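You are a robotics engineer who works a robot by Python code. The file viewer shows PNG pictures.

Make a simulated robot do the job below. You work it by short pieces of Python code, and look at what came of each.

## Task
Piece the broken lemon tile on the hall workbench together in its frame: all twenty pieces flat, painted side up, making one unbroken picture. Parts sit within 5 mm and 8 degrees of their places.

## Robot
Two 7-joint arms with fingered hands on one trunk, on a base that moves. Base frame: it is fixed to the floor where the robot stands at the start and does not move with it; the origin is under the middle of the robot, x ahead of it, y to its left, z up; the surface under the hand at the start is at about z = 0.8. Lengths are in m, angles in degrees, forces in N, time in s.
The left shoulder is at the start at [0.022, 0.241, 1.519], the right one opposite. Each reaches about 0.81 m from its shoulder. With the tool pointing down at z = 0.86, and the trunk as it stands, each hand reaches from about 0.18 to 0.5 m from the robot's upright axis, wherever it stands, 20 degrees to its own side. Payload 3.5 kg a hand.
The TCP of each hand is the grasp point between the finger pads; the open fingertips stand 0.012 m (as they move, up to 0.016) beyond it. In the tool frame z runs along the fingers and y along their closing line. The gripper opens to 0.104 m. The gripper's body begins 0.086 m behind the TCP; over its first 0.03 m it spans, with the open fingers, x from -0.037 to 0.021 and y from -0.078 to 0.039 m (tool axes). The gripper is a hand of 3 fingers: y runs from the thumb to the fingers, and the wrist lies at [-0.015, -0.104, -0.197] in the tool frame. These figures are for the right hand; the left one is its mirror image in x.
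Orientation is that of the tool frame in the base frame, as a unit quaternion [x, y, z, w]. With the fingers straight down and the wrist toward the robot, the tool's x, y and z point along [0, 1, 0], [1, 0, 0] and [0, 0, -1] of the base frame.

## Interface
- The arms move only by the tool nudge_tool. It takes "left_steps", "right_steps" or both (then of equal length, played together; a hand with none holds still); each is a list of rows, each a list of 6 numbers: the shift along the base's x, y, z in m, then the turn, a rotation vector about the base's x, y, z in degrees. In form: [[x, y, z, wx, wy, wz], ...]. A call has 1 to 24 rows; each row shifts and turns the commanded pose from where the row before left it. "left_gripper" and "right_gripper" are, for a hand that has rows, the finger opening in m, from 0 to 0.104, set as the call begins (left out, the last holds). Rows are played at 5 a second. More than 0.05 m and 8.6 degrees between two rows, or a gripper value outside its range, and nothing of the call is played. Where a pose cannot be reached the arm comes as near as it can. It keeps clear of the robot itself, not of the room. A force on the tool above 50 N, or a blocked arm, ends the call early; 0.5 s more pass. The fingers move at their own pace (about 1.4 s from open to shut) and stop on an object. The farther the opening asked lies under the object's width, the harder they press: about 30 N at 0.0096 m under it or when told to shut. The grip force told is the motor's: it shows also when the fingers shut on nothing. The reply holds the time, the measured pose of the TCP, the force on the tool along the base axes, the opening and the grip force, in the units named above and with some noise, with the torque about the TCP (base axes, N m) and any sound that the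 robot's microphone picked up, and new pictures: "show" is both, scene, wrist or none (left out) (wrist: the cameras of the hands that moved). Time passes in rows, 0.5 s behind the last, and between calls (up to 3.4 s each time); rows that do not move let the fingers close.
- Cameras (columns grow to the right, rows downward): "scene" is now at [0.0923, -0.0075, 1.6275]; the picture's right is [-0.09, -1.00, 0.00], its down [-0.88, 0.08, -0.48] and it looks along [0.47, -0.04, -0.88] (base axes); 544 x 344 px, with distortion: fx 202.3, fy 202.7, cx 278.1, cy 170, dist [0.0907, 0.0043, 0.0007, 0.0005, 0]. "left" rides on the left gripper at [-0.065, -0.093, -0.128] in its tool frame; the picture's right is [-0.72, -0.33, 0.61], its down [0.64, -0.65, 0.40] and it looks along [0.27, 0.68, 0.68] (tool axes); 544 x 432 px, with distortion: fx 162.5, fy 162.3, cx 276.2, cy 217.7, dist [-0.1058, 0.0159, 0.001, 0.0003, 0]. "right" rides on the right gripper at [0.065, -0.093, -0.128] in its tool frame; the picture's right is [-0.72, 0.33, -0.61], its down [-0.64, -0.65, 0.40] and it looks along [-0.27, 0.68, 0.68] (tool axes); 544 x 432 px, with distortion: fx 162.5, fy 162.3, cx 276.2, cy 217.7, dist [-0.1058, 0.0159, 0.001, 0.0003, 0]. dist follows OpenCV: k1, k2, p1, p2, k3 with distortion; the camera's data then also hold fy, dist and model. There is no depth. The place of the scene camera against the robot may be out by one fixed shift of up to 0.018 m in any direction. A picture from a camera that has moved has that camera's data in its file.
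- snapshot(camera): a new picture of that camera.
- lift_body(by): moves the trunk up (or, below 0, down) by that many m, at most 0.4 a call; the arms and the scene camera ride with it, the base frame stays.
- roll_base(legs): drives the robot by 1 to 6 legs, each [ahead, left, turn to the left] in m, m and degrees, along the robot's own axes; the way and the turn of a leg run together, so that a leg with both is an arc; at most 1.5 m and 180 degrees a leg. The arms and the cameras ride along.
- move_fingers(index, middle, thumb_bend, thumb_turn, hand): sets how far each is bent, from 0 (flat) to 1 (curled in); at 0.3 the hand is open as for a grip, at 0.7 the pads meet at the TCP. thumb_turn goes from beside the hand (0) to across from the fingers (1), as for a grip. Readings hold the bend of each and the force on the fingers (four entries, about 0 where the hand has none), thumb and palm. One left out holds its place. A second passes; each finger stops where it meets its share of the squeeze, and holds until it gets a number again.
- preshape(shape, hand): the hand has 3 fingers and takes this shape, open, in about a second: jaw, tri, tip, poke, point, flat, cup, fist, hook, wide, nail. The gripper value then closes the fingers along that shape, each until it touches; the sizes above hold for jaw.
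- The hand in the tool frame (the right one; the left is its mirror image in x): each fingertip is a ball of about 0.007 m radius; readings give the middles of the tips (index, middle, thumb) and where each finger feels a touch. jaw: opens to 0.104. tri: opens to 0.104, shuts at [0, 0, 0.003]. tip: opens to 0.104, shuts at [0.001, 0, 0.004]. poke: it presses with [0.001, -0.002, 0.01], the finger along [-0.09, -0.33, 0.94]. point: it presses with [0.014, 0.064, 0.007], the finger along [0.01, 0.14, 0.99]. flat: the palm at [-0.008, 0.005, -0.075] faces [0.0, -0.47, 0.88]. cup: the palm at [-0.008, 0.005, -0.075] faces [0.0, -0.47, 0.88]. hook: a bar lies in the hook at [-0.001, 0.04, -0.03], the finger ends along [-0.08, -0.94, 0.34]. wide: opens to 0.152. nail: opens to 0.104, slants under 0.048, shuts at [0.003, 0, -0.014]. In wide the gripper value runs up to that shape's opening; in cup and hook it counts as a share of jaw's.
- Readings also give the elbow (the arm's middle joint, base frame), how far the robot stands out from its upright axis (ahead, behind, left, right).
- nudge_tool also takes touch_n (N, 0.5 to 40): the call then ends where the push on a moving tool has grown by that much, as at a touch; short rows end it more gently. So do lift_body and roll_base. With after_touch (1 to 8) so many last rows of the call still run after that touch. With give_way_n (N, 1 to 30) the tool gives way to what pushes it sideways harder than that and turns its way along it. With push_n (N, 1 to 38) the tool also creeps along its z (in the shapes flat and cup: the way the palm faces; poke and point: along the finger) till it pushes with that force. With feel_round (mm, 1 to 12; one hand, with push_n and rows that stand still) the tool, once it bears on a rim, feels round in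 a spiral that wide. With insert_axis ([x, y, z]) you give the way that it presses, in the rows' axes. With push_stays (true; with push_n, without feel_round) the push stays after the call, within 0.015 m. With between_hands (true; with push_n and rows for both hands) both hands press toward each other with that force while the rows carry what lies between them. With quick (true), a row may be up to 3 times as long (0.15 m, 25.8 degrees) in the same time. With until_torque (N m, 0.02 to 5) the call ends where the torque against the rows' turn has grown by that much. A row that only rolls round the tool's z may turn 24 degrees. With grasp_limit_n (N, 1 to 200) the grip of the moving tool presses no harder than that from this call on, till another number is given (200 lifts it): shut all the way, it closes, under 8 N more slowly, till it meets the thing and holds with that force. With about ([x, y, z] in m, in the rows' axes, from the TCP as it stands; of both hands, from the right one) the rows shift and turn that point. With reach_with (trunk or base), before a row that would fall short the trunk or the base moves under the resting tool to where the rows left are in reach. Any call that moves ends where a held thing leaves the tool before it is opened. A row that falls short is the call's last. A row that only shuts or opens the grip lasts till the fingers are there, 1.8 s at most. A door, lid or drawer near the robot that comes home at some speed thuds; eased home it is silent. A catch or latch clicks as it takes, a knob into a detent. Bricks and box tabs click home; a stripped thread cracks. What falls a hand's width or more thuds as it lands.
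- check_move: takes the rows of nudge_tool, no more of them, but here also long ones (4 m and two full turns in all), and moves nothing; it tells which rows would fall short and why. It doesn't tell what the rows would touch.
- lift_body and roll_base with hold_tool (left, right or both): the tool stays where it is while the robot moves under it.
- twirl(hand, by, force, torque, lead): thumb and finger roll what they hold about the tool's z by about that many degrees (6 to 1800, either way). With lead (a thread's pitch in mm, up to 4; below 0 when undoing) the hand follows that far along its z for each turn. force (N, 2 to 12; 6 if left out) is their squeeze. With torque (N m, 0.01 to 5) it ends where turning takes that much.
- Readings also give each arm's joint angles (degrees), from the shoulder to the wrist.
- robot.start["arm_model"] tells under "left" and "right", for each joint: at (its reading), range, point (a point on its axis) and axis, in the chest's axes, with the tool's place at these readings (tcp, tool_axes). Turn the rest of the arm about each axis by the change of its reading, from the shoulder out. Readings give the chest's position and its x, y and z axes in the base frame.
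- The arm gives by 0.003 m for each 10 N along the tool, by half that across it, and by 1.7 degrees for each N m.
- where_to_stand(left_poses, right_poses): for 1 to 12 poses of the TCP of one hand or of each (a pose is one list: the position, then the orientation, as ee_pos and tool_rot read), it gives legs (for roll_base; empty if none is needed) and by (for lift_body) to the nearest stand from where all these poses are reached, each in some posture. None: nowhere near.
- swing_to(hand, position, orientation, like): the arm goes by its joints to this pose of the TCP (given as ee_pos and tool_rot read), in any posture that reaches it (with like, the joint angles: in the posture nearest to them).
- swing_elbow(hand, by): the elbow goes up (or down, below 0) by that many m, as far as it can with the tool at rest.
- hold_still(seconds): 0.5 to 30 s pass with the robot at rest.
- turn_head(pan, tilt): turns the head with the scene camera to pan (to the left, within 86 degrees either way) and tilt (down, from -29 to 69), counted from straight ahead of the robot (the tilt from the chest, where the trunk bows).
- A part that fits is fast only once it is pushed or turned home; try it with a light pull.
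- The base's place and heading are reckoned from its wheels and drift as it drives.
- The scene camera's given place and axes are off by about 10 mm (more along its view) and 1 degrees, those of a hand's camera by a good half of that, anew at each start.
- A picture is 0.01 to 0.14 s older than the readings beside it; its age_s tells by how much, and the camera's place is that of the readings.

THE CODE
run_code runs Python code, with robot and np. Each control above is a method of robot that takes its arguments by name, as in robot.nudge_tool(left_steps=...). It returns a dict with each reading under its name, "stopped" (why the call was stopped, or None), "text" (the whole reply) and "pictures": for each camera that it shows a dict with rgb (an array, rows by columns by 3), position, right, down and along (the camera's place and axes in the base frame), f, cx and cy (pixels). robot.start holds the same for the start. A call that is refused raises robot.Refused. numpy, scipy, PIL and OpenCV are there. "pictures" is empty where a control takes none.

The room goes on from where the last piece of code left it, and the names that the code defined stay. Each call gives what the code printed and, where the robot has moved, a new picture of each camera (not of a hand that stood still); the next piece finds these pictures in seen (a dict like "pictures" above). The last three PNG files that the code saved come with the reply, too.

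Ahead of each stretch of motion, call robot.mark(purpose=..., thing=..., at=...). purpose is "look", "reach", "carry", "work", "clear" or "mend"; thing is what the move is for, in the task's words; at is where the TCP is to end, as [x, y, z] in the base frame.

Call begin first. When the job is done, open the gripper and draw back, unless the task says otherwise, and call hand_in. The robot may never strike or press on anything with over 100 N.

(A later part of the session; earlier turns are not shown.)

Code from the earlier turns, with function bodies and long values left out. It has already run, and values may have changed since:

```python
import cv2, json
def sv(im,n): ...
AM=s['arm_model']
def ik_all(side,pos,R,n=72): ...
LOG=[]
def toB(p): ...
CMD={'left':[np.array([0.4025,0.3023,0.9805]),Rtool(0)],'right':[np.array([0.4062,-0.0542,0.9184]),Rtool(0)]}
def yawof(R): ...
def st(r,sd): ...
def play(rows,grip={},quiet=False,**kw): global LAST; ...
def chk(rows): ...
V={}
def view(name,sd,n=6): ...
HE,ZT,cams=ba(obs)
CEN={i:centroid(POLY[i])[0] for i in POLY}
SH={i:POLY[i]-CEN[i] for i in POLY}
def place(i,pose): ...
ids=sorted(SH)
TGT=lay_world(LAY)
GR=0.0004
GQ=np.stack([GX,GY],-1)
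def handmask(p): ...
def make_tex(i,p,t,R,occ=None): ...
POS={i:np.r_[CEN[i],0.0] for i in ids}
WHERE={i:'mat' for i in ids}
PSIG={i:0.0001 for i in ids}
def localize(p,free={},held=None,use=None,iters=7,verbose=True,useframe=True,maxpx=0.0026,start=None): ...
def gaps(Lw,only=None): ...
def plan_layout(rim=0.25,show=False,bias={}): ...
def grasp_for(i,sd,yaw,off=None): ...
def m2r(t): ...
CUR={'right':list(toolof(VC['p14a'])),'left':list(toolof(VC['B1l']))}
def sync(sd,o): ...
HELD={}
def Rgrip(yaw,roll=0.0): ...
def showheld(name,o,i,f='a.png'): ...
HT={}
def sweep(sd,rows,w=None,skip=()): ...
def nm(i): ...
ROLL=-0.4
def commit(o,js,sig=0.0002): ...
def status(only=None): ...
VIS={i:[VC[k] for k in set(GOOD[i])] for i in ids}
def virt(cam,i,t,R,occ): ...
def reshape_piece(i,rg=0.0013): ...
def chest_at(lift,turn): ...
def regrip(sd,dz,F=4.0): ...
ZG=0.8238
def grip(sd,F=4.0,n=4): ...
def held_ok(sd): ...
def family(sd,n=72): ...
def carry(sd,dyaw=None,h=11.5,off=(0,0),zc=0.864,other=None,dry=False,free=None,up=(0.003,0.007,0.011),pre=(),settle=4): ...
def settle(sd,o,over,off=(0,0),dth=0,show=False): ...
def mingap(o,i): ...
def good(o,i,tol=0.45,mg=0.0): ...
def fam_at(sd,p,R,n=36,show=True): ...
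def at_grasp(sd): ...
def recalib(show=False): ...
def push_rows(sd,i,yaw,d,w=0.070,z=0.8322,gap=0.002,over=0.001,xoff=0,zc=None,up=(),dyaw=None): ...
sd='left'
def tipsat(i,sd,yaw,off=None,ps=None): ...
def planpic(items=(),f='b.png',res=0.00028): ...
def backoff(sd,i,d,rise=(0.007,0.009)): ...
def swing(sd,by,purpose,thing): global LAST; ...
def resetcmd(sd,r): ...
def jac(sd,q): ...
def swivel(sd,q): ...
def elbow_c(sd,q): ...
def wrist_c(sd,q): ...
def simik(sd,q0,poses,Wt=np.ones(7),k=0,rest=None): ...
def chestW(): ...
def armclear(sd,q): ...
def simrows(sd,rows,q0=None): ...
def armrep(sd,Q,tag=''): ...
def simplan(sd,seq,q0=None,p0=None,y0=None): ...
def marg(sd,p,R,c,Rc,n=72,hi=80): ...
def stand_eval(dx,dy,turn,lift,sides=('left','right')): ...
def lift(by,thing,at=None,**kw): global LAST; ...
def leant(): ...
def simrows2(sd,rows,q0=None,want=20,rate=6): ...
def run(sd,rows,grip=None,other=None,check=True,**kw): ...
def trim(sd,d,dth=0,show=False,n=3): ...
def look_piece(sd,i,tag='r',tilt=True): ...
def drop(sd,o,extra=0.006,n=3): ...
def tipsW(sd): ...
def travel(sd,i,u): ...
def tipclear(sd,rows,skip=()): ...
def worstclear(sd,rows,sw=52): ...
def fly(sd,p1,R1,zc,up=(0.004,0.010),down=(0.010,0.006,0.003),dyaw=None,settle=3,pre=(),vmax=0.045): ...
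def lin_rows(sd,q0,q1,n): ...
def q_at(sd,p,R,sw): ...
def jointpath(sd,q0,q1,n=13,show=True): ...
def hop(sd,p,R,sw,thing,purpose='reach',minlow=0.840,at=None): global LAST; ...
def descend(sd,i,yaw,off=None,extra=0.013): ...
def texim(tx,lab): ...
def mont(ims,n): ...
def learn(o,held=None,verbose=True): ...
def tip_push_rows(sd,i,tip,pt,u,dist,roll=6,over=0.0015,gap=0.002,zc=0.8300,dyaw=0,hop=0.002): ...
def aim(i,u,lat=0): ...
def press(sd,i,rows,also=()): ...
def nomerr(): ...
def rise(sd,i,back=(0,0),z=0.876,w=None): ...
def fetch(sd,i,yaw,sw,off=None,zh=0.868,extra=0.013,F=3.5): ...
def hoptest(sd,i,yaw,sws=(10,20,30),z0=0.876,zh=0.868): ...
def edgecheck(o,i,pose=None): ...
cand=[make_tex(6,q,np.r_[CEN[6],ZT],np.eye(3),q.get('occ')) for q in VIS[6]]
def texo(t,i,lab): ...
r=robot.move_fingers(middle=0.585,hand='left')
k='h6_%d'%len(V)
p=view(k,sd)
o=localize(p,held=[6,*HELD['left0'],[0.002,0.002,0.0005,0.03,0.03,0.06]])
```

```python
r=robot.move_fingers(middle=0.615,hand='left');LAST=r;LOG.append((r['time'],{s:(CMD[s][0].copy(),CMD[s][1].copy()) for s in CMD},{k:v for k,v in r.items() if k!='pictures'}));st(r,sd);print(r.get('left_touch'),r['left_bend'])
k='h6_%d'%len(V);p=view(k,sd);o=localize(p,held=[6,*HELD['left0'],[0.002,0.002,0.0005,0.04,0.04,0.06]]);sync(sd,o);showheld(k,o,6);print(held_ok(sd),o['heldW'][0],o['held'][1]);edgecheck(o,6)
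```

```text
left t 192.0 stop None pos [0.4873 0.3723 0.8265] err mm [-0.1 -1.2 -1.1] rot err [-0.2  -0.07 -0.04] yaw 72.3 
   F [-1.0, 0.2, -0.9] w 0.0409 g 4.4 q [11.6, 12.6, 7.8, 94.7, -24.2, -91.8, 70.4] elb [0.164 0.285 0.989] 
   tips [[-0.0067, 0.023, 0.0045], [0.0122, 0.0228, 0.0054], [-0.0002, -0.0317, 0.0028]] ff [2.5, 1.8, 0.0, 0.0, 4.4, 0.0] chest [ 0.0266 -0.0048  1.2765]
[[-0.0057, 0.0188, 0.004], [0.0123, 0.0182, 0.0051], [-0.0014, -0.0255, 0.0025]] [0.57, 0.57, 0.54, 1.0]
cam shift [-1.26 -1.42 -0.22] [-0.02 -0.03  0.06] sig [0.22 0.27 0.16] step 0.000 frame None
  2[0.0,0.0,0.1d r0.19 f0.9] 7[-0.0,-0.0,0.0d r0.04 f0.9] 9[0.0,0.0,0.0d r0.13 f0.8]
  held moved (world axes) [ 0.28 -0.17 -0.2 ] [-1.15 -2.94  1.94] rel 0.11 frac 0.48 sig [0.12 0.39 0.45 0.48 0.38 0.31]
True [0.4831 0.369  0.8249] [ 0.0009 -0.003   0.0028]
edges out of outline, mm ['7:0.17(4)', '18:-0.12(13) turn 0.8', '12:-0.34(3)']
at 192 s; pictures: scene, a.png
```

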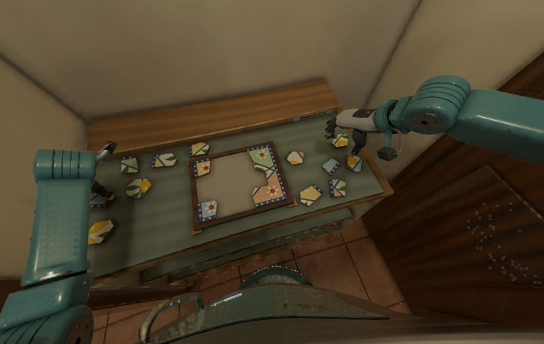

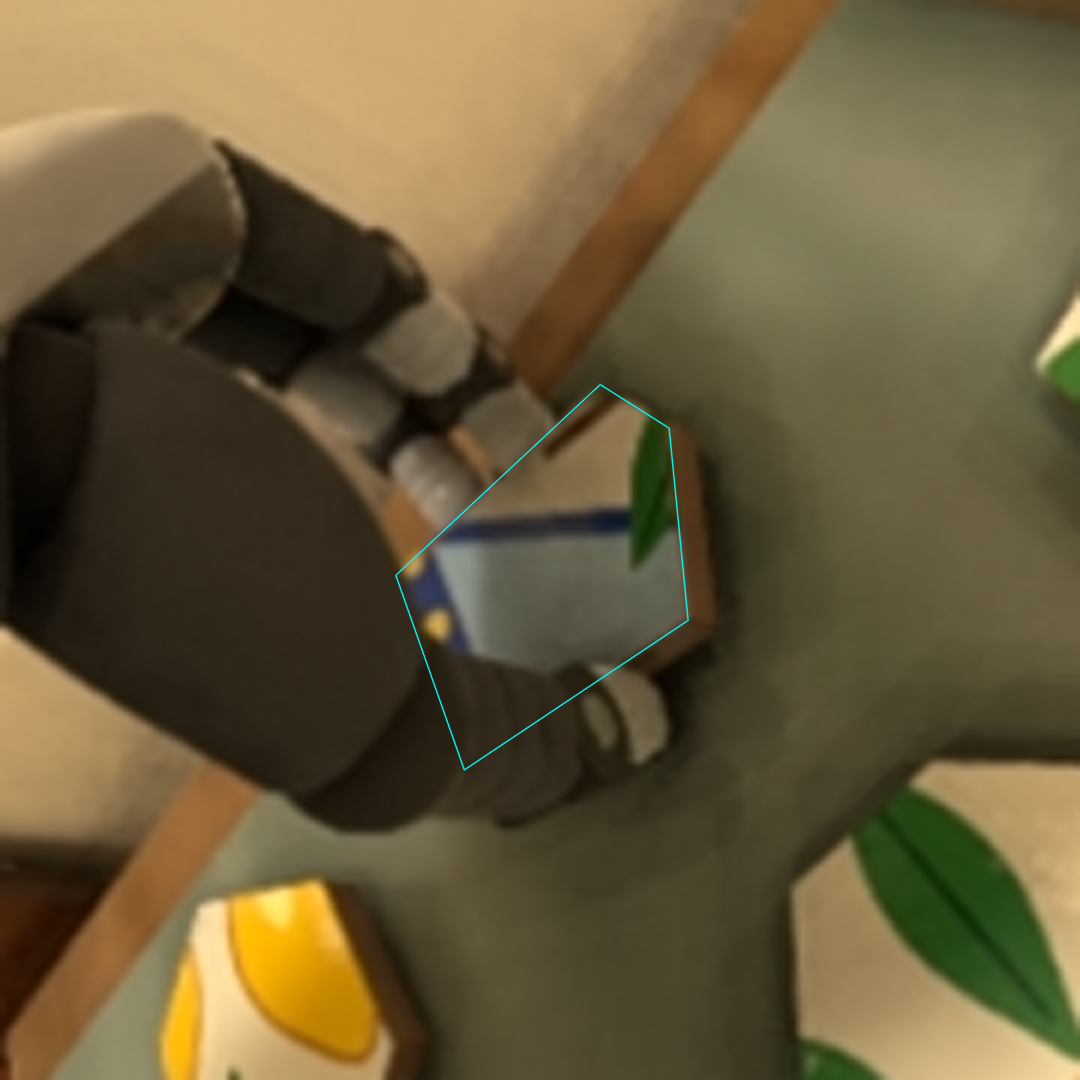

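```python
HELD[sd][1:]=o['held'][1:];HELD['left0']=(HELD[sd][1].copy(),HELD[sd][2].copy())
VIS[6].append(virt(o['cam'],6,*o['heldW'],handmask(o['cam'])))
old=SH[6].copy();print(reshape_piece(6,0.0025),reshape_piece(6));print(np.round((SH[6]-old)*1e3,1));edgecheck(o,6)
plan_layout(rim=0.2);L_={i:(POS[i] if WHERE[i]=='frame' else TGT[i]) for i in ids};print({k:np.round(v,1).tolist() for k,v in gaps(L_,[6,4]).items()})
o=carry(sd,dyaw=-74,h=13.5,off=(0.5,-0.6),up=(0.005,0.011));edgecheck(o,6)
```

```text
0.0008666920090186835 0.000260437289816408
[[-0.3  0.2]
 [ 0.4  1.1]
 [ 0.3  0.2]
 [-0.  -0.1]
 [-0.1 -0.1]]
edges out of outline, mm ['7:-0.02(5)', '18:-0.02(13) turn -0.2', '12:-0.10(3)']
planned gaps min 0.10 mean 0.89 max 2.73
{(1, 4): [1.0, 0.4], (6, 12): [0.3, 0.5], (6, 18): [1.5, 0.6], (6, 7): [0.3, 1.7], (4, 20): [1.1, 0.8], (4, 6): [0.5, 0.4], (4, 7): [1.1, 1.1], (6, 'L'): [0.4, 0.1], (4, 'L'): [1.0, 0.5]}
clear mm {12: (3.5, 15)} rows 20
  arm: wall 97 mm, bench 95 mm, joint margin 20 (j6), |j6|min 82, end elbow [0.109 0.283 0.977] sw 16
  arm: wall 97 mm, bench 95 mm, joint margin 20 (j6), |j6|min 82, end elbow [0.109 0.283 0.977] sw 16
left t 196.1 stop None pos [0.4161 0.0899 0.8454] err mm [ 0.3 -0.8 -0.2] rot err [-0.25  0.09 -0.02] yaw -2.1 
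   F [-1.0, -0.5, -0.6] w 0.0409 g 4.3 q [3.0, 15.3, -30.5, 118.3, -13.9, -82.2, 40.0] elb [0.114 0.289 0.981] 
   tips [[-0.0067, 0.023, 0.0045], [0.0122, 0.0228, 0.0054], [-0.0002, -0.0317, 0.0028]] ff [2.6, 1.8, 0.0, 0.1, 4.3, 0.1] chest [ 0.0266 -0.0048  1.2765]
[[-0.0063, 0.0182, 0.0039], [0.0122, 0.0177, 0.0036], [-0.0012, -0.026, 0.0033]]
cam shift [-1.07 -0.67 -0.66] [-0.27 -0.11  0.04] sig [0.15 0.19 0.15] step 0.001 frame ([27, 16, 33, 4], np.float64(0.12))
  1[-0.0,0.1,0.0d r0.15 f0.3] 5[-0.1,-0.0,0.0d r0.16 f0.5] 8[-0.1,-0.1,-0.1d r0.08 f0.9] 10[0.0,0.1,-0.2d r0.12 f0.8] 11[0.1,0.1,0.1d r0.06 f0.8] 12[0.1,-0.2,-0.1d r0.20 f0.7] 13[0.1,0.0,-0.1d r0.07 f0.7] 14[0.0,0.0,0.0d r0.11 f0.7] 16[0.0,-0.0,0.1d r0.06 f0.8]
  held moved (world axes) [0.08 0.08 0.13] [ 0.51 -0.12  0.21] rel 0.20 frac 0.47 sig [0.26 0.18 0.33 0.77 0.62 0.57]
piece 6 vs target: xy mm [0.03 0.42] bottom over floor 12.78 rot [ 0.31 -0.17  0.13]
gaps {(6, 12): [0.2, 0.3], (6, 'L'): [0.0, -0.4]}
err [ 0.04  0.45 12.78  0.14]
edges out of outline, mm ['7:-0.17(7)', '18:0.04(14) turn 1.1', '12:-0.05(3)']
at 196 s; pictures: scene, left, a.png
```

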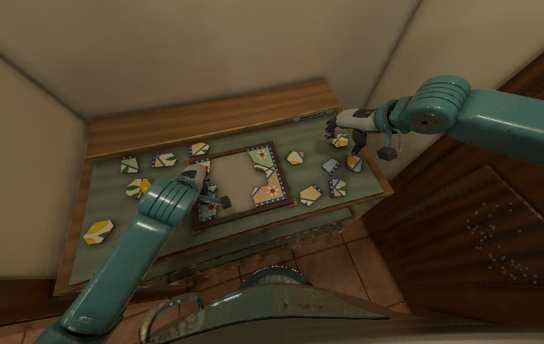

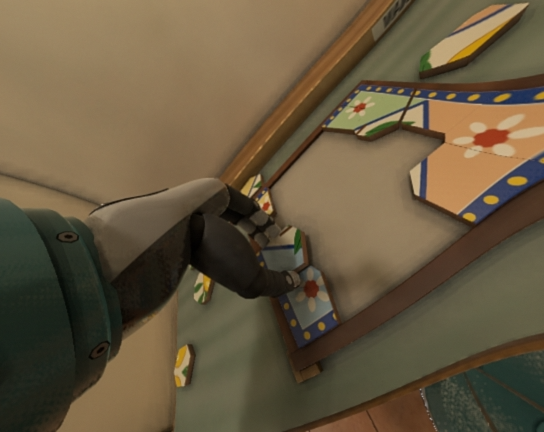

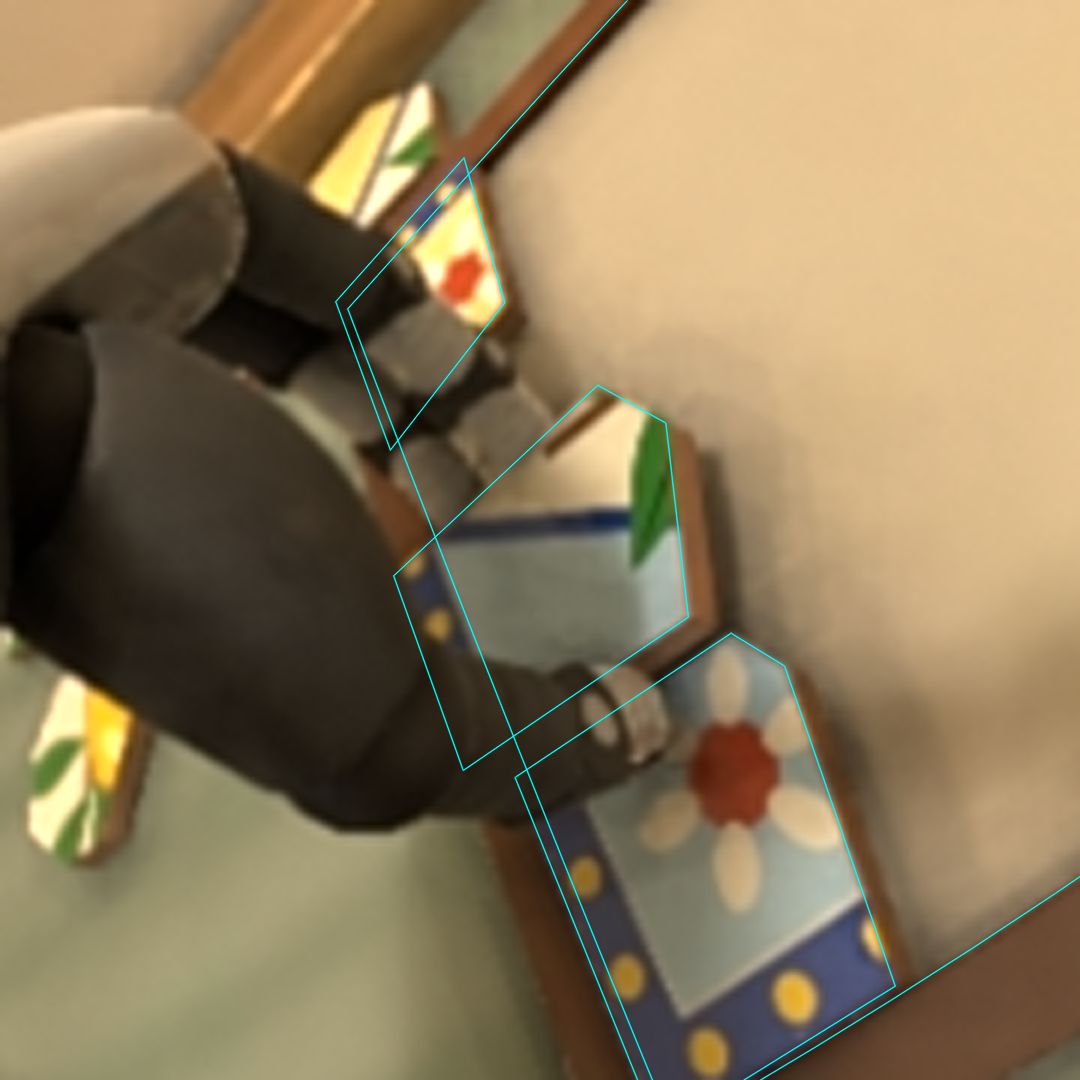

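```python
o=settle(sd,o,'piece',off=(0.6,-0.9),dth=0.1,show=True)
if mingap(o,6)>0.4: o=drop(sd,o);learn(o);edgecheck(o,6)
```

```text
left t 197.2 stop None pos [0.4162 0.0892 0.8428] err mm [-0.1 -0.1  1. ] rot err [-0.23  0.25  0.02] yaw -2.1 
   F [-0.7, 0.1, 0.4] w 0.0409 g 5.0 q [3.0, 15.1, -30.6, 117.5, -14.0, -81.6, 40.2] elb [0.114 0.29  0.981] 
   tips [[-0.0067, 0.023, 0.0045], [0.0122, 0.0228, 0.0054], [-0.0002, -0.0317, 0.0028]] ff [2.4, 1.9, 0.0, 0.1, 6.0, 0.0] chest [ 0.0265 -0.0048  1.2765]
[[-0.0054, 0.0174, 0.0035], [0.0122, 0.0183, 0.0041], [-0.0021, -0.029, 0.0059]] [-0.33, -0.05, 1.03]
cam shift [-1.16 -0.18  0.31] [-0.22 -0.16  0.07] sig [0.14 0.19 0.15] step 0.001 frame ([27, 16, 33, 4], np.float64(0.11))
  1[-0.0,0.1,-0.0d r0.17 f0.2] 5[-0.1,-0.0,0.1d r0.16 f0.5] 8[-0.1,-0.0,-0.2d r0.08 f0.9] 10[-0.0,0.1,-0.1d r0.13 f0.8] 11[0.1,0.1,0.1d r0.06 f0.8] 12[0.2,-0.3,-0.2d r0.19 f0.7] 13[0.1,0.1,-0.0d r0.07 f0.7] 14[-0.0,0.0,0.0d r0.11 f0.7] 16[0.0,-0.0,0.1d r0.06 f0.8]
  held moved (world axes) [0.05 0.14 0.14] [ 0.53 -0.13  0.12] rel 0.20 frac 0.47 sig [0.26 0.19 0.33 0.78 0.63 0.57]
piece 6 vs target: xy mm [ 0.43 -0.87] bottom over floor 9.43 rot [ 0.32 -0.1   0.03]
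gaps {(6, 12): [0.7, 0.8], (6, 'L'): [1.3, 0.9]}
err [ 0.44 -0.85  9.43  0.03]
left t 198.8 stop None pos [0.4161 0.089  0.8426] err mm [-0.2 -0.3  0.8] rot err [-0.23  0.25  0.02] yaw -2.1 
   F [-0.8, -0.4, 1.8] w 0.0549 g 0.1 q [3.0, 15.0, -30.7, 117.5, -14.1, -81.6, 40.2] elb [0.114 0.29  0.981] 
   tips [[-0.0062, 0.0323, 0.004], [0.0112, 0.033, 0.0045], [0.0006, -0.0394, 0.003]] ff [0.1, 0.0, 0.0, 0.0, 0.8, 0.1] chest [ 0.0265 -0.0049  1.2765]
[None, None, [-0.0036, -0.0432, 0.012]]
6 [0.4103 0.0896 0.8282] [  0.03  -1.19 -74.12] sig [0.74 0.51 1.07 0.9  1.26 0.6 ]
cam shift [-1.16 -0.47  0.23] [-0.19 -0.16  0.07] sig [0.15 0.2  0.16] step 0.001 frame ([27, 16, 33, 4], np.float64(0.11))
  1[-0.0,0.1,0.1d r0.18 f0.2] 5[-0.1,-0.1,0.1d r0.16 f0.5] 6[-0.5,-0.7,0.5d r0.27 f0.6] 8[-0.1,-0.1,-0.1d r0.08 f0.9] 10[-0.0,0.0,-0.1d r0.13 f0.8] 11[0.0,0.0,0.1d r0.06 f0.8] 12[0.1,-0.1,-0.1d r0.17 f0.6] 13[0.1,0.0,-0.1d r0.07 f0.7] 14[-0.0,-0.0,0.0d r0.11 f0.7] 16[-0.0,-0.0,0.1d r0.06 f0.8]
shift [-0.52 -0.68  0.47]
gaps {(6, 12): [0.4, 0.1], (6, 'L'): [2.2, 1.5]}
edges out of outline, mm ['7:-0.30(7)', '18:-0.16(14) turn 1.1', '12:0.76(7)', '4:-0.11(21) turn -1.6']
at 199 s; pictures: scene, left, a.png
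```

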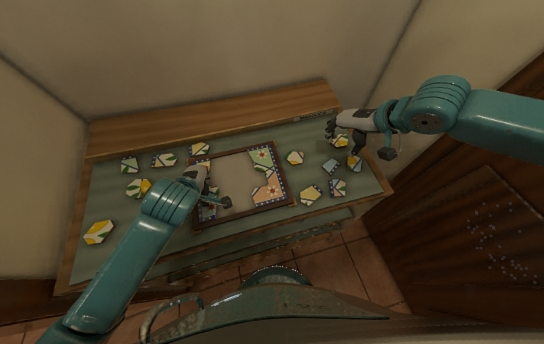

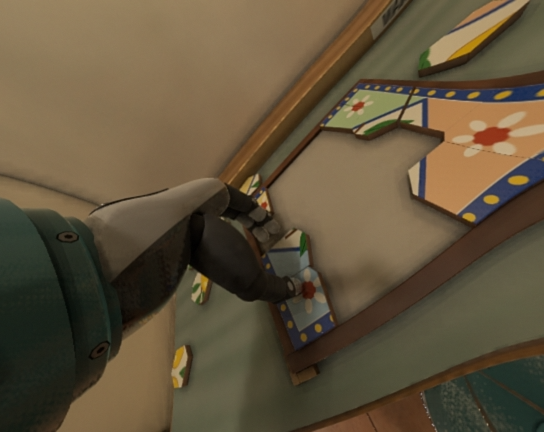

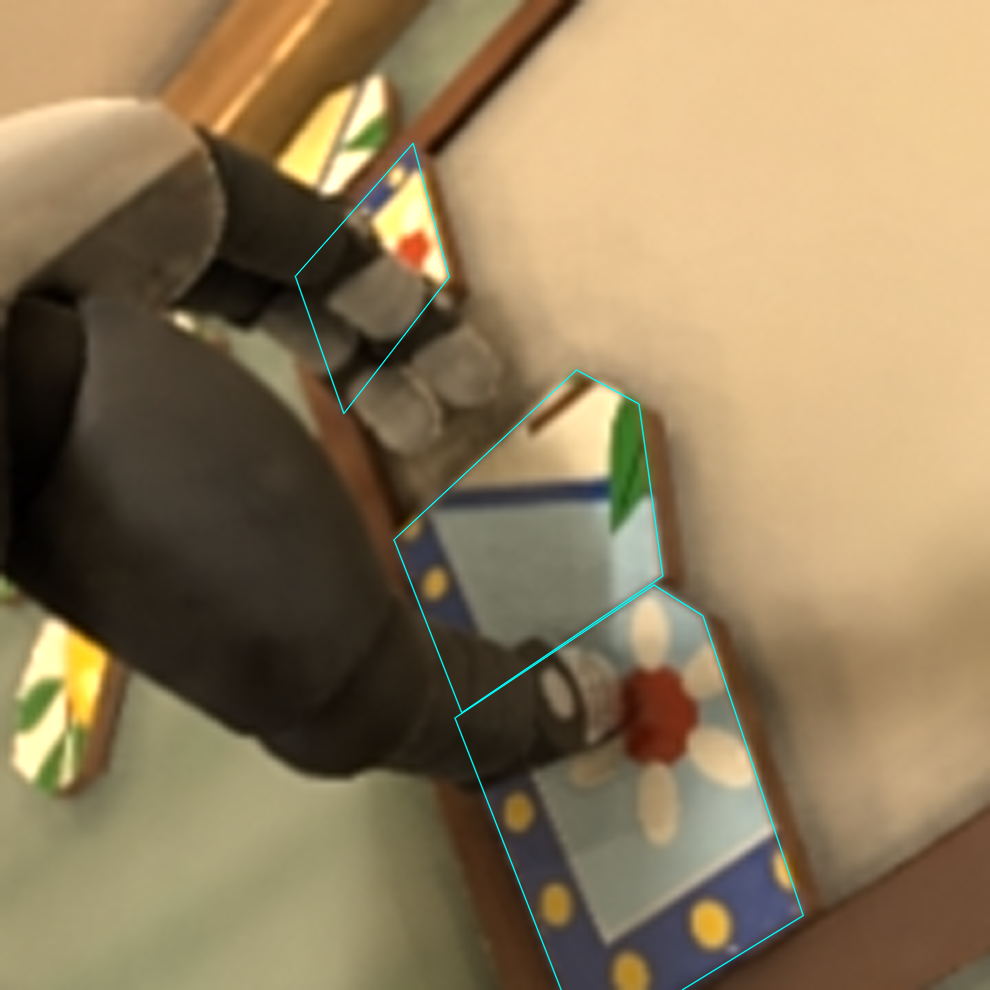

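```python
u=(-0.42,0.9);pt=aim(6,u);print(pt,np.round(place(6,POS[6]),4))
rows=tip_push_rows(sd,6,1,pt,u,0.0022,roll=3,hop=0.003,over=0.002);print(np.round(rows,4));tipclear(sd,rows)
o=press(sd,6,rows,also=[12]);learn(o);edgecheck(o,6)
```

```text
[0.4237 0.0589] [[0.4317 0.0622]
 [0.4153 0.0555]
 [0.3856 0.0689]
 [0.3896 0.1176]
 [0.432  0.1187]]
[[ 0.      0.      0.003   0.      0.      0.    ]
 [-0.0056 -0.014   0.0003  0.025   0.5988  0.0293]
 [-0.0078 -0.0192  0.0003  0.025   0.5988  0.0293]
 [-0.0056 -0.014  -0.0027  0.025   0.5988  0.0293]
 [ 0.0001 -0.     -0.0046  0.0313  0.7485  0.0367]
 [ 0.     -0.     -0.0023  0.0188  0.4491  0.022 ]
 [ 0.      0.      0.      0.      0.      0.    ]
 [-0.0013  0.0028  0.      0.      0.      0.    ]
 [-0.0013  0.0028  0.      0.      0.      0.    ]
 [ 0.      0.      0.      0.      0.      0.    ]
 [ 0.      0.      0.      0.      0.      0.    ]]
0 [0.8403 0.8406 0.8411] ['6:10.5', '6:11.7', '12:5.0']
1 [0.8403 0.8406 0.8418] ['6:6.6', '6:7.7', '12:5.7']
2 [0.8403 0.8406 0.8426] ['6:10.6', '6:4.6', '12:11.4']
3 [0.8373 0.8376 0.8403] ['6:18.8', '6:5.3', 'rim:20.3']
4 [0.8322 0.8325 0.8362] ['6:17.7', '6:2.5', 'rim:18.1']
5 [0.8297 0.83   0.8342] ['6:17.5', '6:2.0', 'rim:17.3']
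7 [0.8297 0.83   0.8342] ['6:14.4', '6:-1.1', 'rim:16.1']
8 [0.8297 0.83   0.8342] ['6:11.3', '6:-4.1', 'rim:15.0']
  arm: wall 138 mm, bench 108 mm, joint margin 26 (j4), |j6|min 82, end elbow [0.114 0.255 0.974] sw 12
  arm: wall 138 mm, bench 108 mm, joint margin 26 (j4), |j6|min 82, end elbow [0.114 0.255 0.974] sw 12
left t 201.2 stop None pos [0.3948 0.0465 0.8357] err mm [-0.  -1.2 -0.2] rot err [-0.11 -0.32 -0.22] yaw -2.2 
   F [1.1, -2.0, 0.1] w 0.0513 g 0.0 q [6.8, 12.8, -39.4, 114.6, -16.1, -86.7, 46.3] elb [0.131 0.272 0.98 ] 
   tips [[-0.0062, 0.0323, 0.004], [0.0112, 0.033, 0.0045], [0.0002, -0.0325, 0.0027]] ff [0.1, 1.5, 0.0, 0.0, 0.0, 0.0] chest [ 0.0264 -0.005   1.2769]
[None, [0.016, 0.0301, 0.0056], None] [0.53, -0.65, 0.25]
cam shift [-1.29 -0.79 -0.63] [-0.22 -0.12 -0.06] sig [0.17 0.21 0.16] step 0.001 frame ([26, 22, 10, 3], np.float64(0.11))
  5[-0.0,0.0,-0.0d r0.14 f0.9] 8[0.0,-0.1,-0.2d r0.08 f0.9] 10[0.0,0.0,-0.2d r0.12 f0.8] 11[0.1,0.0,0.1d r0.06 f0.8] 12[-0.1,0.2,-0.5d r0.08 f0.3] 13[0.0,-0.1,-0.1d r0.07 f0.7] 14[-0.0,-0.0,-0.0d r0.11 f0.7] 16[0.0,0.0,0.0d r0.06 f0.8]
shift [0. 0. 0.]
gaps {(6, 12): [0.7, 0.0], (6, 'L'): [2.2, 1.5]}
gaps {(6, 12): [0.7, 0.0], (12, 'N'): [0.3, 0.3], (12, 'L'): [0.4, 0.3]}
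Traceback (most recent call last):
  File "code149", line 3, in <module>
    o=press(sd,6,rows,also=[12]);learn(o);edgecheck(o,6)
                                          ~~~~~~~~~^^^^^
  File "code136", line 2, in edgecheck
    t,R=pose or (o['heldW'] if WHERE[i]=='hand' and 'heldW' in o else o['P'][i]);q=virt(o['cam'],i,t,R,handmask(o['cam']));poly=SH[i]+CEN[i];n,L=normals(poly);out=[]
                                                                      ~~~~~~^^^
KeyError: 6
at 201 s; pictures: scene, left, a.png
```

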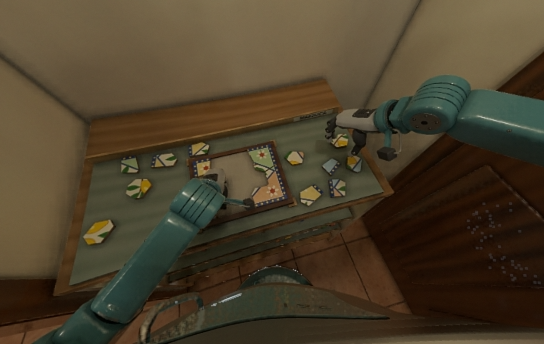

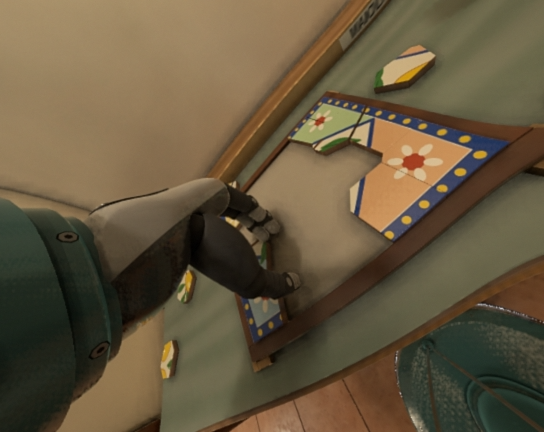

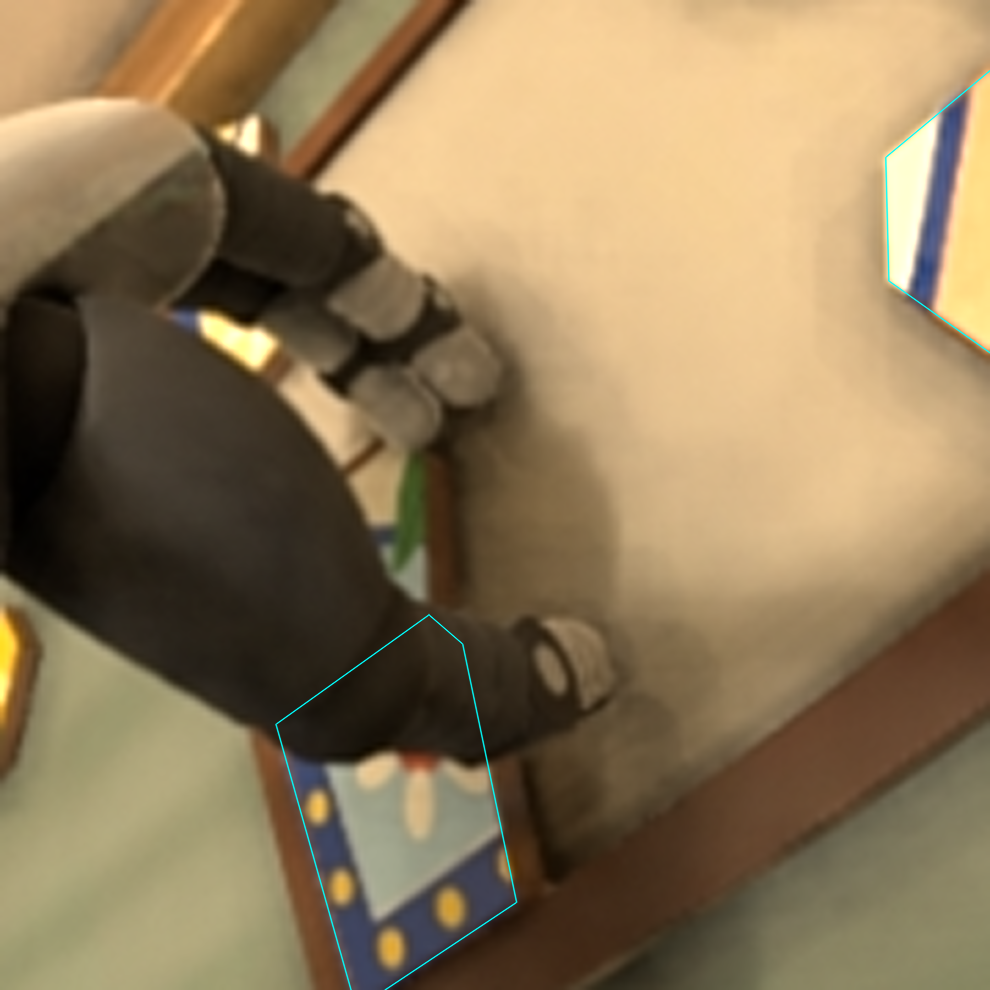

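```python
POS[6]=POS[6]+[-0.0003,0.0018,-0.4];PSIG[6]=0.0008
pr=view('m_%d'%len(V),'right');o=localize(pr,free={17:(0.0005,1)});sync('right',o);learn(o);print(CUR['right'][0],yawof(CUR['right'][1]))
g2=grasp_for(2,'left',89);print(g2)
rl=fly('left',np.r_[g2['tcp'],0.92],Rgrip(89,ROLL),0.905,up=(0.007,0.012),down=(),pre=[[0.0015,-0.003,0,0,0,0]],settle=0)
for f_ in (simrows,simrows2): armrep('left',f_('left',rl))
sweep('left',rl);print(chk({'left':rl}))
fam_at('left',np.r_[g2['tcp'],0.92],Rgrip(89,ROLL))
for yaw in (22,27,32):
    g=grasp_for(17,'right',yaw);print(yaw,{k:(np.round(v,4) if k in('tcp','w','dy','off') else v) for k,v in g.items()})
```

```text
cam shift [-0.9  -0.1  -0.24] [ 0.05  0.06 -0.06] sig [0.27 0.26 0.2 ] step 0.003 frame ([17, 0, 8, 0], np.float64(0.26))
  5[0.1,0.0,0.0d r0.17 f0.8] 6[-0.2,0.8,-0.3d r0.20 f0.7] 8[0.1,-0.0,-0.2d r0.09 f0.8] 10[-0.0,0.1,-0.1d r0.20 f0.8] 11[0.0,0.1,0.1d r0.06 f0.8] 13[-0.1,0.1,-0.1d r0.09 f0.7] 14[-0.1,0.1,-0.1d r0.21 f0.7] 16[-0.0,0.0,0.0d r0.09 f0.8] 17[-0.0,-0.1,0.0d r0.21 f0.8] 18[-0.1,-0.1,-0.1d r0.10 f0.8] 19[0.0,-0.0,-0.0d r0.18 f0.8] 20[0.1,-0.0,-0.0d r0.06 f0.9]
sharper templates [18]
[ 0.4046 -0.2965  0.9319] 26.797679972393837
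{'i': 2, 'sd': 'left', 'yaw': 89, 'off': np.float64(0.0010000000000000009), 'tcp': array([0.5782, 0.3038]), 'w': np.float64(0.04103707551554), 'dy': np.float64(0.0013572237015564044), 'angs': [5, 5, -13], 'worst': np.float64(12.61855961430225)}
  arm: wall 140 mm, bench 94 mm, joint margin 6 (j6), |j6|min 87, end elbow [0.295 0.232 1.054] sw 6
  arm: wall 146 mm, bench 102 mm, joint margin 16 (j6), |j6|min 87, end elbow [0.293 0.171 1.06 ] sw -18
clear mm {6: (-2.5, 0)} rows 17
every row is in reach
left fingertips at the last pose, as now bent (base frame): [[0.618, 0.318, 0.917], [0.601, 0.316, 0.917], [0.623, 0.253, 0.917]]
   [  41    4    5   73  -39 -107   80] [0.29  0.217 1.051]
   [  41   10   -4   73  -29 -110   85] [0.293 0.243 1.053]
   [  55   35  -51   73   23 -112  118] [0.322 0.343 1.122]
   [  61   38  -63   73   33 -109  124] [0.33  0.353 1.144]
   [  67   40  -75   73   43 -105  129] [0.339 0.359 1.168]
   [  75   41  -88   73   51 -101  133] [0.347 0.361 1.193]
   [  82   40 -101   73   60  -96  137] [0.355 0.358 1.217]
   [ 49 -17  39  73 -73 -87  66] [0.295 0.121 1.083]
   [ 46 -12  30  73 -65 -93  69] [0.292 0.143 1.069]
   [ 44  -7  21  73 -57 -98  72] [0.29  0.166 1.059]
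   [  42   -2   13   73  -48 -103   76] [0.29  0.191 1.053]
22 {'i': 17, 'sd': 'right', 'yaw': 22, 'off': np.float64(-0.001), 'tcp': array([ 0.4043, -0.2963]), 'w': np.float64(0.0382), 'dy': np.float64(-0.0001), 'angs': [0, 0, -14], 'worst': np.float64(13.960845385230462)}
27 {'i': 17, 'sd': 'right', 'yaw': 27, 'off': np.float64(-0.001), 'tcp': array([ 0.4045, -0.2962]), 'w': np.float64(0.0376), 'dy': np.float64(0.0013), 'angs': [-5, -5, -9], 'worst': np.float64(8.960845385230456)}
32 {'i': 17, 'sd': 'right', 'yaw': 32, 'off': np.float64(-0.001), 'tcp': array([ 0.4046, -0.2961]), 'w': np.float64(0.0374), 'dy': np.float64(0.0027), 'angs': [-10, -10, -4], 'worst': np.float64(9.597970867692107)}
at 201 s; pictures: scene
```

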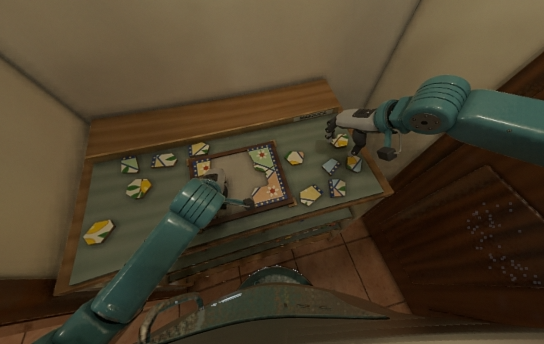

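```python
def fam2(sd,p,yaw,l,n=36):
    c,Rc=chest_at(l,-9.7);Q,E,W=ik_all(sd,Rc.T@(np.array(p)+[0.002,0,0]-c),Rc.T@Rgrip(yaw,ROLL),n);E=E@Rc.T+c;ok=(Q[:,5]<0)&(E[:,2]<1.25);rg=np.array(AM[sd]['range'])
    for q,e in sorted(zip(Q[ok].tolist(),E[ok].tolist()),key=lambda a:swivel(sd,np.array(a[0]))):
        q=np.array(q);print('  sw %4.0f'%swivel(sd,q),np.round(q).astype(int),np.round(e,3),'m %.0f'%np.minimum(q-rg[:,0],rg[:,1]-q).min())
for l in (-0.28,-0.30):
    print('lift',l,'pick');fam2('left',[0.578,0.304,0.868],89,l);print(' place');fam2('left',[0.503,-0.037,0.845],90,l)
```

```text
lift -0.28 pick
  sw -130 [ 100  -20  135   74 -161  -38   93] [0.368 0.094 1.235] m 3
  sw  -40 [ 49 -17  39  74 -72 -86  67] [0.296 0.12  1.037] m 6
  sw  -30 [ 45 -13  30  74 -64 -92  69] [0.292 0.142 1.023] m 10
  sw  -20 [ 43  -7  21  74 -56 -97  72] [0.29  0.166 1.013] m 16
  sw  -10 [  41   -2   13   74  -47 -102   76] [0.289 0.191 1.007] m 13
  sw   -0 [  40    4    5   74  -39 -106   81] [0.29  0.217 1.005] m 9
  sw   10 [  40   10   -4   74  -29 -110   86] [0.293 0.243 1.007] m 5
  sw   20 [  41   15  -12   74  -19 -112   92] [0.297 0.268 1.014] m 3
  sw   60 [  54   35  -51   74   23 -111  119] [0.325 0.345 1.077] m 4
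  sw   70 [  60   38  -62   74   33 -108  125] [0.334 0.355 1.099] m 7
  sw   80 [  67   40  -75   74   42 -105  130] [0.343 0.361 1.123] m 10
  sw   90 [  74   41  -88   74   51 -100  134] [0.352 0.363 1.148] m 15
  sw  100 [  82   41 -101   74   59  -95  138] [0.361 0.359 1.172] m 20
  sw  110 [  89   39 -114   74   67  -90  141] [0.369 0.352 1.196] m 25
  sw  120 [  96   36 -126   74   75  -84  143] [0.377 0.34  1.218] m 21
  sw  130 [ 101   32 -137   74   82  -78  144] [0.383 0.324 1.238] m 10
 place
  sw   40 [  62  -20  -54   30   11 -112  139] [0.311 0.065 1.099] m 3
  sw   50 [  65  -18  -63   30   22 -112  142] [0.317 0.068 1.104] m 3
  sw   60 [  67  -17  -72   30   32 -111  145] [0.322 0.07  1.11 ] m 4
  sw   70 [  70  -17  -80   30   42 -109  147] [0.326 0.071 1.117] m 6
  sw   80 [  72  -17  -89   30   53 -107  149] [0.33  0.071 1.125] m 6
  sw   90 [  75  -17  -98   30   63 -105  150] [0.333 0.07  1.132] m 6
  sw  100 [  78  -17 -107   30   73 -102  152] [0.335 0.068 1.14 ] m 6
  sw  110 [  80  -18 -116   30   82  -99  152] [0.336 0.065 1.148] m 5
  sw  120 [  82  -20 -125   30   92  -97  152] [0.336 0.061 1.155] m 3
lift -0.3 pick
  sw  -40 [ 50 -18  38  78 -72 -88  64] [0.3   0.114 1.019] m 5
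  sw  -30 [ 46 -13  29  78 -65 -94  66] [0.297 0.137 1.004] m 10
  sw  -20 [  44   -8   21   78  -57 -100   69] [0.295 0.162 0.993] m 15
  sw  -10 [  42   -2   13   78  -48 -105   73] [0.294 0.189 0.987] m 10
  sw   -0 [  41    4    5   78  -39 -109   78] [0.295 0.217 0.985] m 6
  sw   70 [  62   40  -62   78   34 -112  125] [0.338 0.363 1.086] m 3
  sw   80 [  69   42  -75   78   43 -107  131] [0.347 0.369 1.112] m 8
  sw   90 [  77   43  -88   78   52 -103  135] [0.355 0.371 1.138] m 12
  sw  100 [  86   42 -102   78   60  -97  139] [0.364 0.368 1.164] m 18
  sw  110 [  93   41 -115   78   68  -91  142] [0.372 0.36  1.19 ] m 24
  sw  120 [ 100   37 -127   78   76  -85  144] [0.379 0.347 1.213] m 20
  sw  130 [ 105   33 -138   78   83  -79  145] [0.385 0.33  1.235] m 9
 place
  sw   80 [  74  -13  -88   40   54 -112  153] [0.348 0.089 1.109] m 3
  sw   90 [  78  -13  -97   40   64 -109  155] [0.352 0.087 1.121] m 6
  sw  100 [  81  -13 -106   40   74 -105  156] [0.354 0.084 1.133] m 10
  sw  110 [  84  -15 -114   40   83 -102  157] [0.356 0.08  1.144] m 8
  sw  120 [  87  -16 -123   40   93  -98  157] [0.355 0.074 1.156] m 7
  sw  130 [  90  -18 -132   40  102  -95  156] [0.353 0.067 1.166] m 5
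  sw  140 [  93  -21 -140   40  111  -91  155] [0.349 0.059 1.175] m 2
at 201 s; pictures: none, as the robot has not moved
```

```python
o=rise(sd,6,(0.0015,-0.003),z=0.885,w=0.054)
r=lift(-0.06,nm(2),at=toB(m2r(np.r_[POS[2][:2],ZG])).tolist(),hold_tool='both');leant()
for s in ('right','left'):
    k='m_%d'%len(V);o=localize(view(k,s),free={6:(0.001,1.5),12:(0.0004,0.8)});sync(s,o);learn(o);print(s,CUR[s][0])
    if s=='right': commit(o,[6,12]);status([6,12])
hoptest(sd,2,89,sws=(100,110,120),z0=CUR[sd][0][2],zh=0.875)
```

```text
left t 202.5 stop None pos [0.3948 0.043  0.8852] err mm [-1.5 -1.8 -0.3] rot err [ 0.11  0.14 -0.05] yaw -2.0 
   F [0.2, -0.2, -0.6] w 0.0541 g 0.2 q [10.7, 11.2, -39.0, 121.3, -14.5, -97.2, 43.0] elb [0.147 0.258 0.981] 
   tips [[-0.0057, 0.0337, 0.0044], [0.0115, 0.0345, 0.0037], [-0.0006, -0.0347, 0.0027]] ff [0.1, 0.0, 0.0, 0.2, 0.0, 0.0] chest [ 0.0265 -0.0048  1.2765]
cam shift [-1.64 -0.52 -0.17] [-0.31 -0.01 -0.08] sig [0.23 0.26 0.2 ] step 0.002 frame ([26, 22, 12, 3], np.float64(0.14))
  5[-0.0,-0.0,-0.0d r0.13 f0.9] 6[-0.2,0.5,-0.5d r0.11 f0.1] 8[-0.0,-0.1,-0.2d r0.10 f0.9] 10[0.0,0.0,-0.0d r0.13 f0.8] 11[0.1,0.0,0.2d r0.06 f0.8] 12[-0.1,-0.1,-0.3d r0.09 f0.5] 13[0.0,-0.1,-0.1d r0.07 f0.7] 14[-0.0,-0.0,-0.0d r0.11 f0.7] 16[0.0,-0.0,-0.0d r0.07 f0.8]
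gaps {(6, 12): [-0.1, -0.3], (6, 'L'): [-0.4, -0.5]}
left t 204.1 stop None pos [0.3951 0.0426 0.8854] err mm [-1.2 -2.1 -0.1] rot err [-0.05  0.16 -0.05] yaw -2.0 
   F [0.3, 0.8, -0.2] w 0.0541 g 0.0 q [16.4, 8.5, -38.7, 130.7, -14.9, -110.3, 38.8] elb [0.176 0.24  0.925] 
   tips [[-0.0057, 0.0337, 0.0044], [0.0115, 0.0345, 0.0037], [-0.0006, -0.0347, 0.0027]] ff [0.0, 0.0, 0.1, 0.1, 0.0, 0.1] chest [ 0.0405 -0.0082  1.2184]
right t 204.1 stop None pos [ 0.4086 -0.2971  0.9338] err mm [-0.6 -0.3  1.8] rot err [ 0.05 -0.1  -0.2 ] yaw 27.0 
   F [0.4, -0.8, 0.6] w 0.0521 g 0.0 q [55.7, 64.2, -59.3, 122.4, 60.1, -57.5, 19.4] elb [ 0.1   -0.526  1.123] 
   tips [[0.0063, 0.0326, 0.0041], [-0.0109, 0.0328, 0.0042], [-0.001, -0.0339, 0.0025]] ff [0.0, 0.0, 0.0, 0.0, 0.0, 0.0] chest [ 0.0405 -0.0082  1.2184]
['trunk travel left (down, up): [-0.311, 0.443]']
cam shift [-1.1   0.01  0.18] [ 0.04  0.05 -0.06] sig [0.25 0.21 0.19] step 0.001 frame ([17, 0, 11, 0], np.float64(0.16))
  5[0.1,0.0,-0.0d r0.18 f0.8] 6[-0.1,0.4,-0.2d r0.22 f0.7] 8[0.1,-0.0,-0.1d r0.09 f0.8] 10[-0.0,0.1,-0.1d r0.20 f0.8] 11[0.0,0.2,0.1d r0.06 f0.8] 12[-0.1,0.2,0.1d r0.16 f0.8] 13[-0.1,0.0,-0.1d r0.10 f0.7] 14[-0.1,0.0,0.0d r0.21 f0.7] 16[-0.0,0.0,0.0d r0.09 f0.8] 17[0.0,-0.0,0.0d r0.22 f0.8] 18[-0.1,-0.1,-0.1d r0.07 f0.8] 19[0.0,-0.0,-0.0d r0.18 f0.8] 20[0.1,-0.0,-0.1d r0.06 f0.9]
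right [ 0.4044 -0.2964  0.9325]
gaps {(6, 12): [-0.3, -0.2], (12, 'N'): [0.1, 0.2], (12, 'L'): [0.2, 0.3], (6, 'L'): [-1.0, -0.9]}
cam shift [-1.53 -0.77  0.03] [-0.31 -0.   -0.07] sig [0.23 0.26 0.21] step 0.001 frame ([26, 22, 12, 3], np.float64(0.17))
  5[-0.0,0.0,-0.0d r0.13 f0.9] 6[0.4,-0.2,-0.6d r0.11 f0.1] 8[-0.0,-0.1,-0.2d r0.10 f0.9] 10[0.0,0.0,-0.0d r0.13 f0.8] 11[0.1,0.1,0.1d r0.06 f0.8] 12[0.0,-0.1,-0.1d r0.09 f0.5] 13[0.0,-0.1,-0.0d r0.07 f0.7] 14[-0.0,-0.0,0.0d r0.11 f0.7] 16[0.0,-0.0,-0.0d r0.07 f0.8]
left [0.3925 0.0426 0.885 ]
  arm: wall 14 mm, bench 30 mm, joint margin 5 (j6), |j6|min 98, end elbow [0.363 0.37  1.168] sw 100
   sw 100 [  87.   43. -102.   79.   61.  -98.  139.] low 0.800 high 0.886 xmax 0.578
  arm: wall 22 mm, bench 30 mm, joint margin 5 (j6), |j6|min 92, end elbow [0.371 0.362 1.194] sw 110
   sw 110 [  95.   41. -115.   79.   69.  -92.  142.] low 0.791 high 0.886 xmax 0.578
  arm: wall 35 mm, bench 31 mm, joint margin 5 (j6), |j6|min 86, end elbow [0.378 0.349 1.218] sw 120
   sw 120 [ 101.   38. -128.   79.   76.  -86.  144.] low 0.781 high 0.886 xmax 0.578
at 204 s; pictures: scene, left
```

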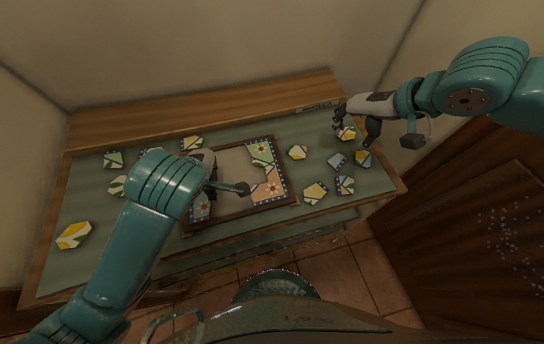

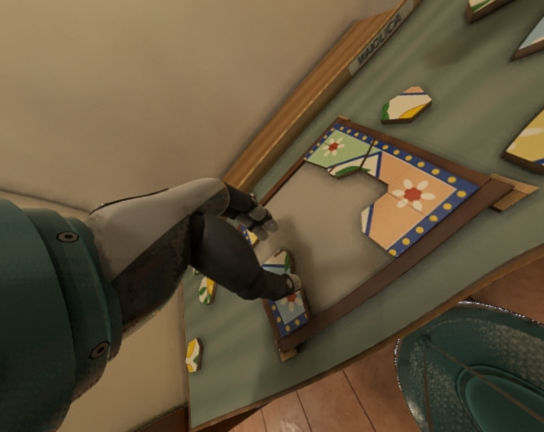

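```python
hoptest(sd,2,89,sws=(-25,-20,-10),z0=CUR[sd][0][2],zh=0.868)
g2=grasp_for(2,'left',89);qa=q_at(sd,np.r_[g2['tcp'],0.87],Rgrip(89,ROLL),-20)
for sw in (85,100):
    qb=q_at(sd,np.r_[TGT[2][:2],0.86],Rgrip(90,ROLL),sw);print(np.round(qa),np.round(qb));jointpath(sd,qa,qb,9)
for f in (0.25,0.5,0.75):
    print(f);fam2('left',np.r_[g2['tcp']*(1-f)+TGT[2][:2]*f,0.856],89,-0.30,24)
p0=CUR[sd][0];print(chk({sd:[np.r_[np.r_[g2['tcp'],0.868]-p0,0,0,91],[0,0,-0.044,0,0,0],[0,0,0.03,0,0,0],np.r_[TGT[2][:2]-g2['tcp'],0,0,0,1],[0,0,-0.012,0,0,0]]}))
```

```text
arm: wall 154 mm, bench 31 mm, joint margin 5 (j6), |j6|min 97, end elbow [0.296 0.148 0.997] sw -25
   sw -25 [ 45. -10.  25.  78. -61. -97.  67.] low 0.856 high 0.918 xmax 0.585
  arm: wall 154 mm, bench 31 mm, joint margin 5 (j6), |j6|min 100, end elbow [0.295 0.161 0.992] sw -20
   sw -20 [  44.   -8.   21.   78.  -57. -100.   69.] low 0.856 high 0.910 xmax 0.583
  arm: wall 154 mm, bench 30 mm, joint margin 5 (j6), |j6|min 105, end elbow [0.294 0.189 0.985] sw -10
   sw -10 [  42.   -2.   13.   78.  -48. -105.   73.] low 0.856 high 0.896 xmax 0.579
[  44.   -8.   21.   79.  -57. -100.   69.] [  78.  -11.  -92.   45.   61. -113.  156.]
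[[ 0.578  0.304  0.87   0.858]
 [ 0.631  0.193  0.898  0.882]
 [ 0.646  0.087  0.92   0.9  ]
 [ 0.631 -0.002  0.929  0.907]
 [ 0.598 -0.063  0.924  0.9  ]
 [ 0.562 -0.094  0.907  0.883]
 [ 0.53  -0.096  0.886  0.864]
 [ 0.51  -0.074  0.868  0.85 ]
 [ 0.502 -0.036  0.86   0.848]]
  arm: wall 191 mm, bench 89 mm, joint margin 2 (j6), |j6|min 100, end elbow [0.358 0.096 1.121] sw 85
[  44.   -8.   21.   79.  -57. -100.   69.] [  83.  -11. -105.   45.   75. -107.  158.]
[[ 0.578  0.304  0.87   0.858]
 [ 0.639  0.179  0.906  0.89 ]
 [ 0.652  0.059  0.935  0.915]
 [ 0.629 -0.039  0.945  0.922]
 [ 0.588 -0.103  0.936  0.911]
 [ 0.546 -0.128  0.912  0.888]
 [ 0.515 -0.119  0.885  0.863]
 [ 0.501 -0.085  0.865  0.848]
 [ 0.502 -0.036  0.86   0.848]]
  arm: wall 191 mm, bench 89 mm, joint margin 8 (j6), |j6|min 100, end elbow [0.363 0.092 1.141] sw 100
0.25
  sw  -30 [ 42 -21  21  78 -67 -99  75] [0.27 0.1  1.  ] m 2
  sw  -15 [  40  -12    9   78  -55 -107   80] [0.274 0.138 0.985] m 8
  sw   90 [  78   33  -91   78   56 -107  145] [0.374 0.322 1.128] m 8
  sw  105 [  88   31 -109   78   68  -98  150] [0.387 0.314 1.167] m 17
  sw  120 [  97   27 -125   78   79  -89  153] [0.395 0.295 1.204] m 19
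  sw  135 [ 105   21 -140   78   91  -79  154] [0.4   0.268 1.235] m 7
0.5
  sw  -15 [  40  -18    1   74  -56 -112   89] [0.262 0.103 0.993] m 3
  sw   90 [  79   21  -94   74   60 -110  153] [0.387 0.26  1.125] m 5
  sw  105 [  88   19 -109   74   73 -101  157] [0.398 0.251 1.163] m 14
  sw  120 [  96   16 -124   74   85  -92  159] [0.403 0.233 1.198] m 13
  sw  135 [ 103   10 -137   74   96  -83  159] [0.403 0.208 1.228] m 10
0.75
  sw   90 [  79    7  -95   64   63 -111  158] [0.386 0.185 1.124] m 4
  sw  105 [  87    5 -109   64   77 -103  161] [0.393 0.177 1.156] m 11
  sw  120 [  94    2 -122   64   90  -95  161] [0.395 0.162 1.186] m 11
  sw  135 [ 100   -3 -135   64  102  -87  161] [0.391 0.141 1.213] m 11
every row is in reach
left fingertips at the last pose, as now bent (base frame): [[0.602, -0.029, 0.836], [0.585, -0.031, 0.837], [0.608, -0.098, 0.841]]
at 204 s; pictures: scene
```

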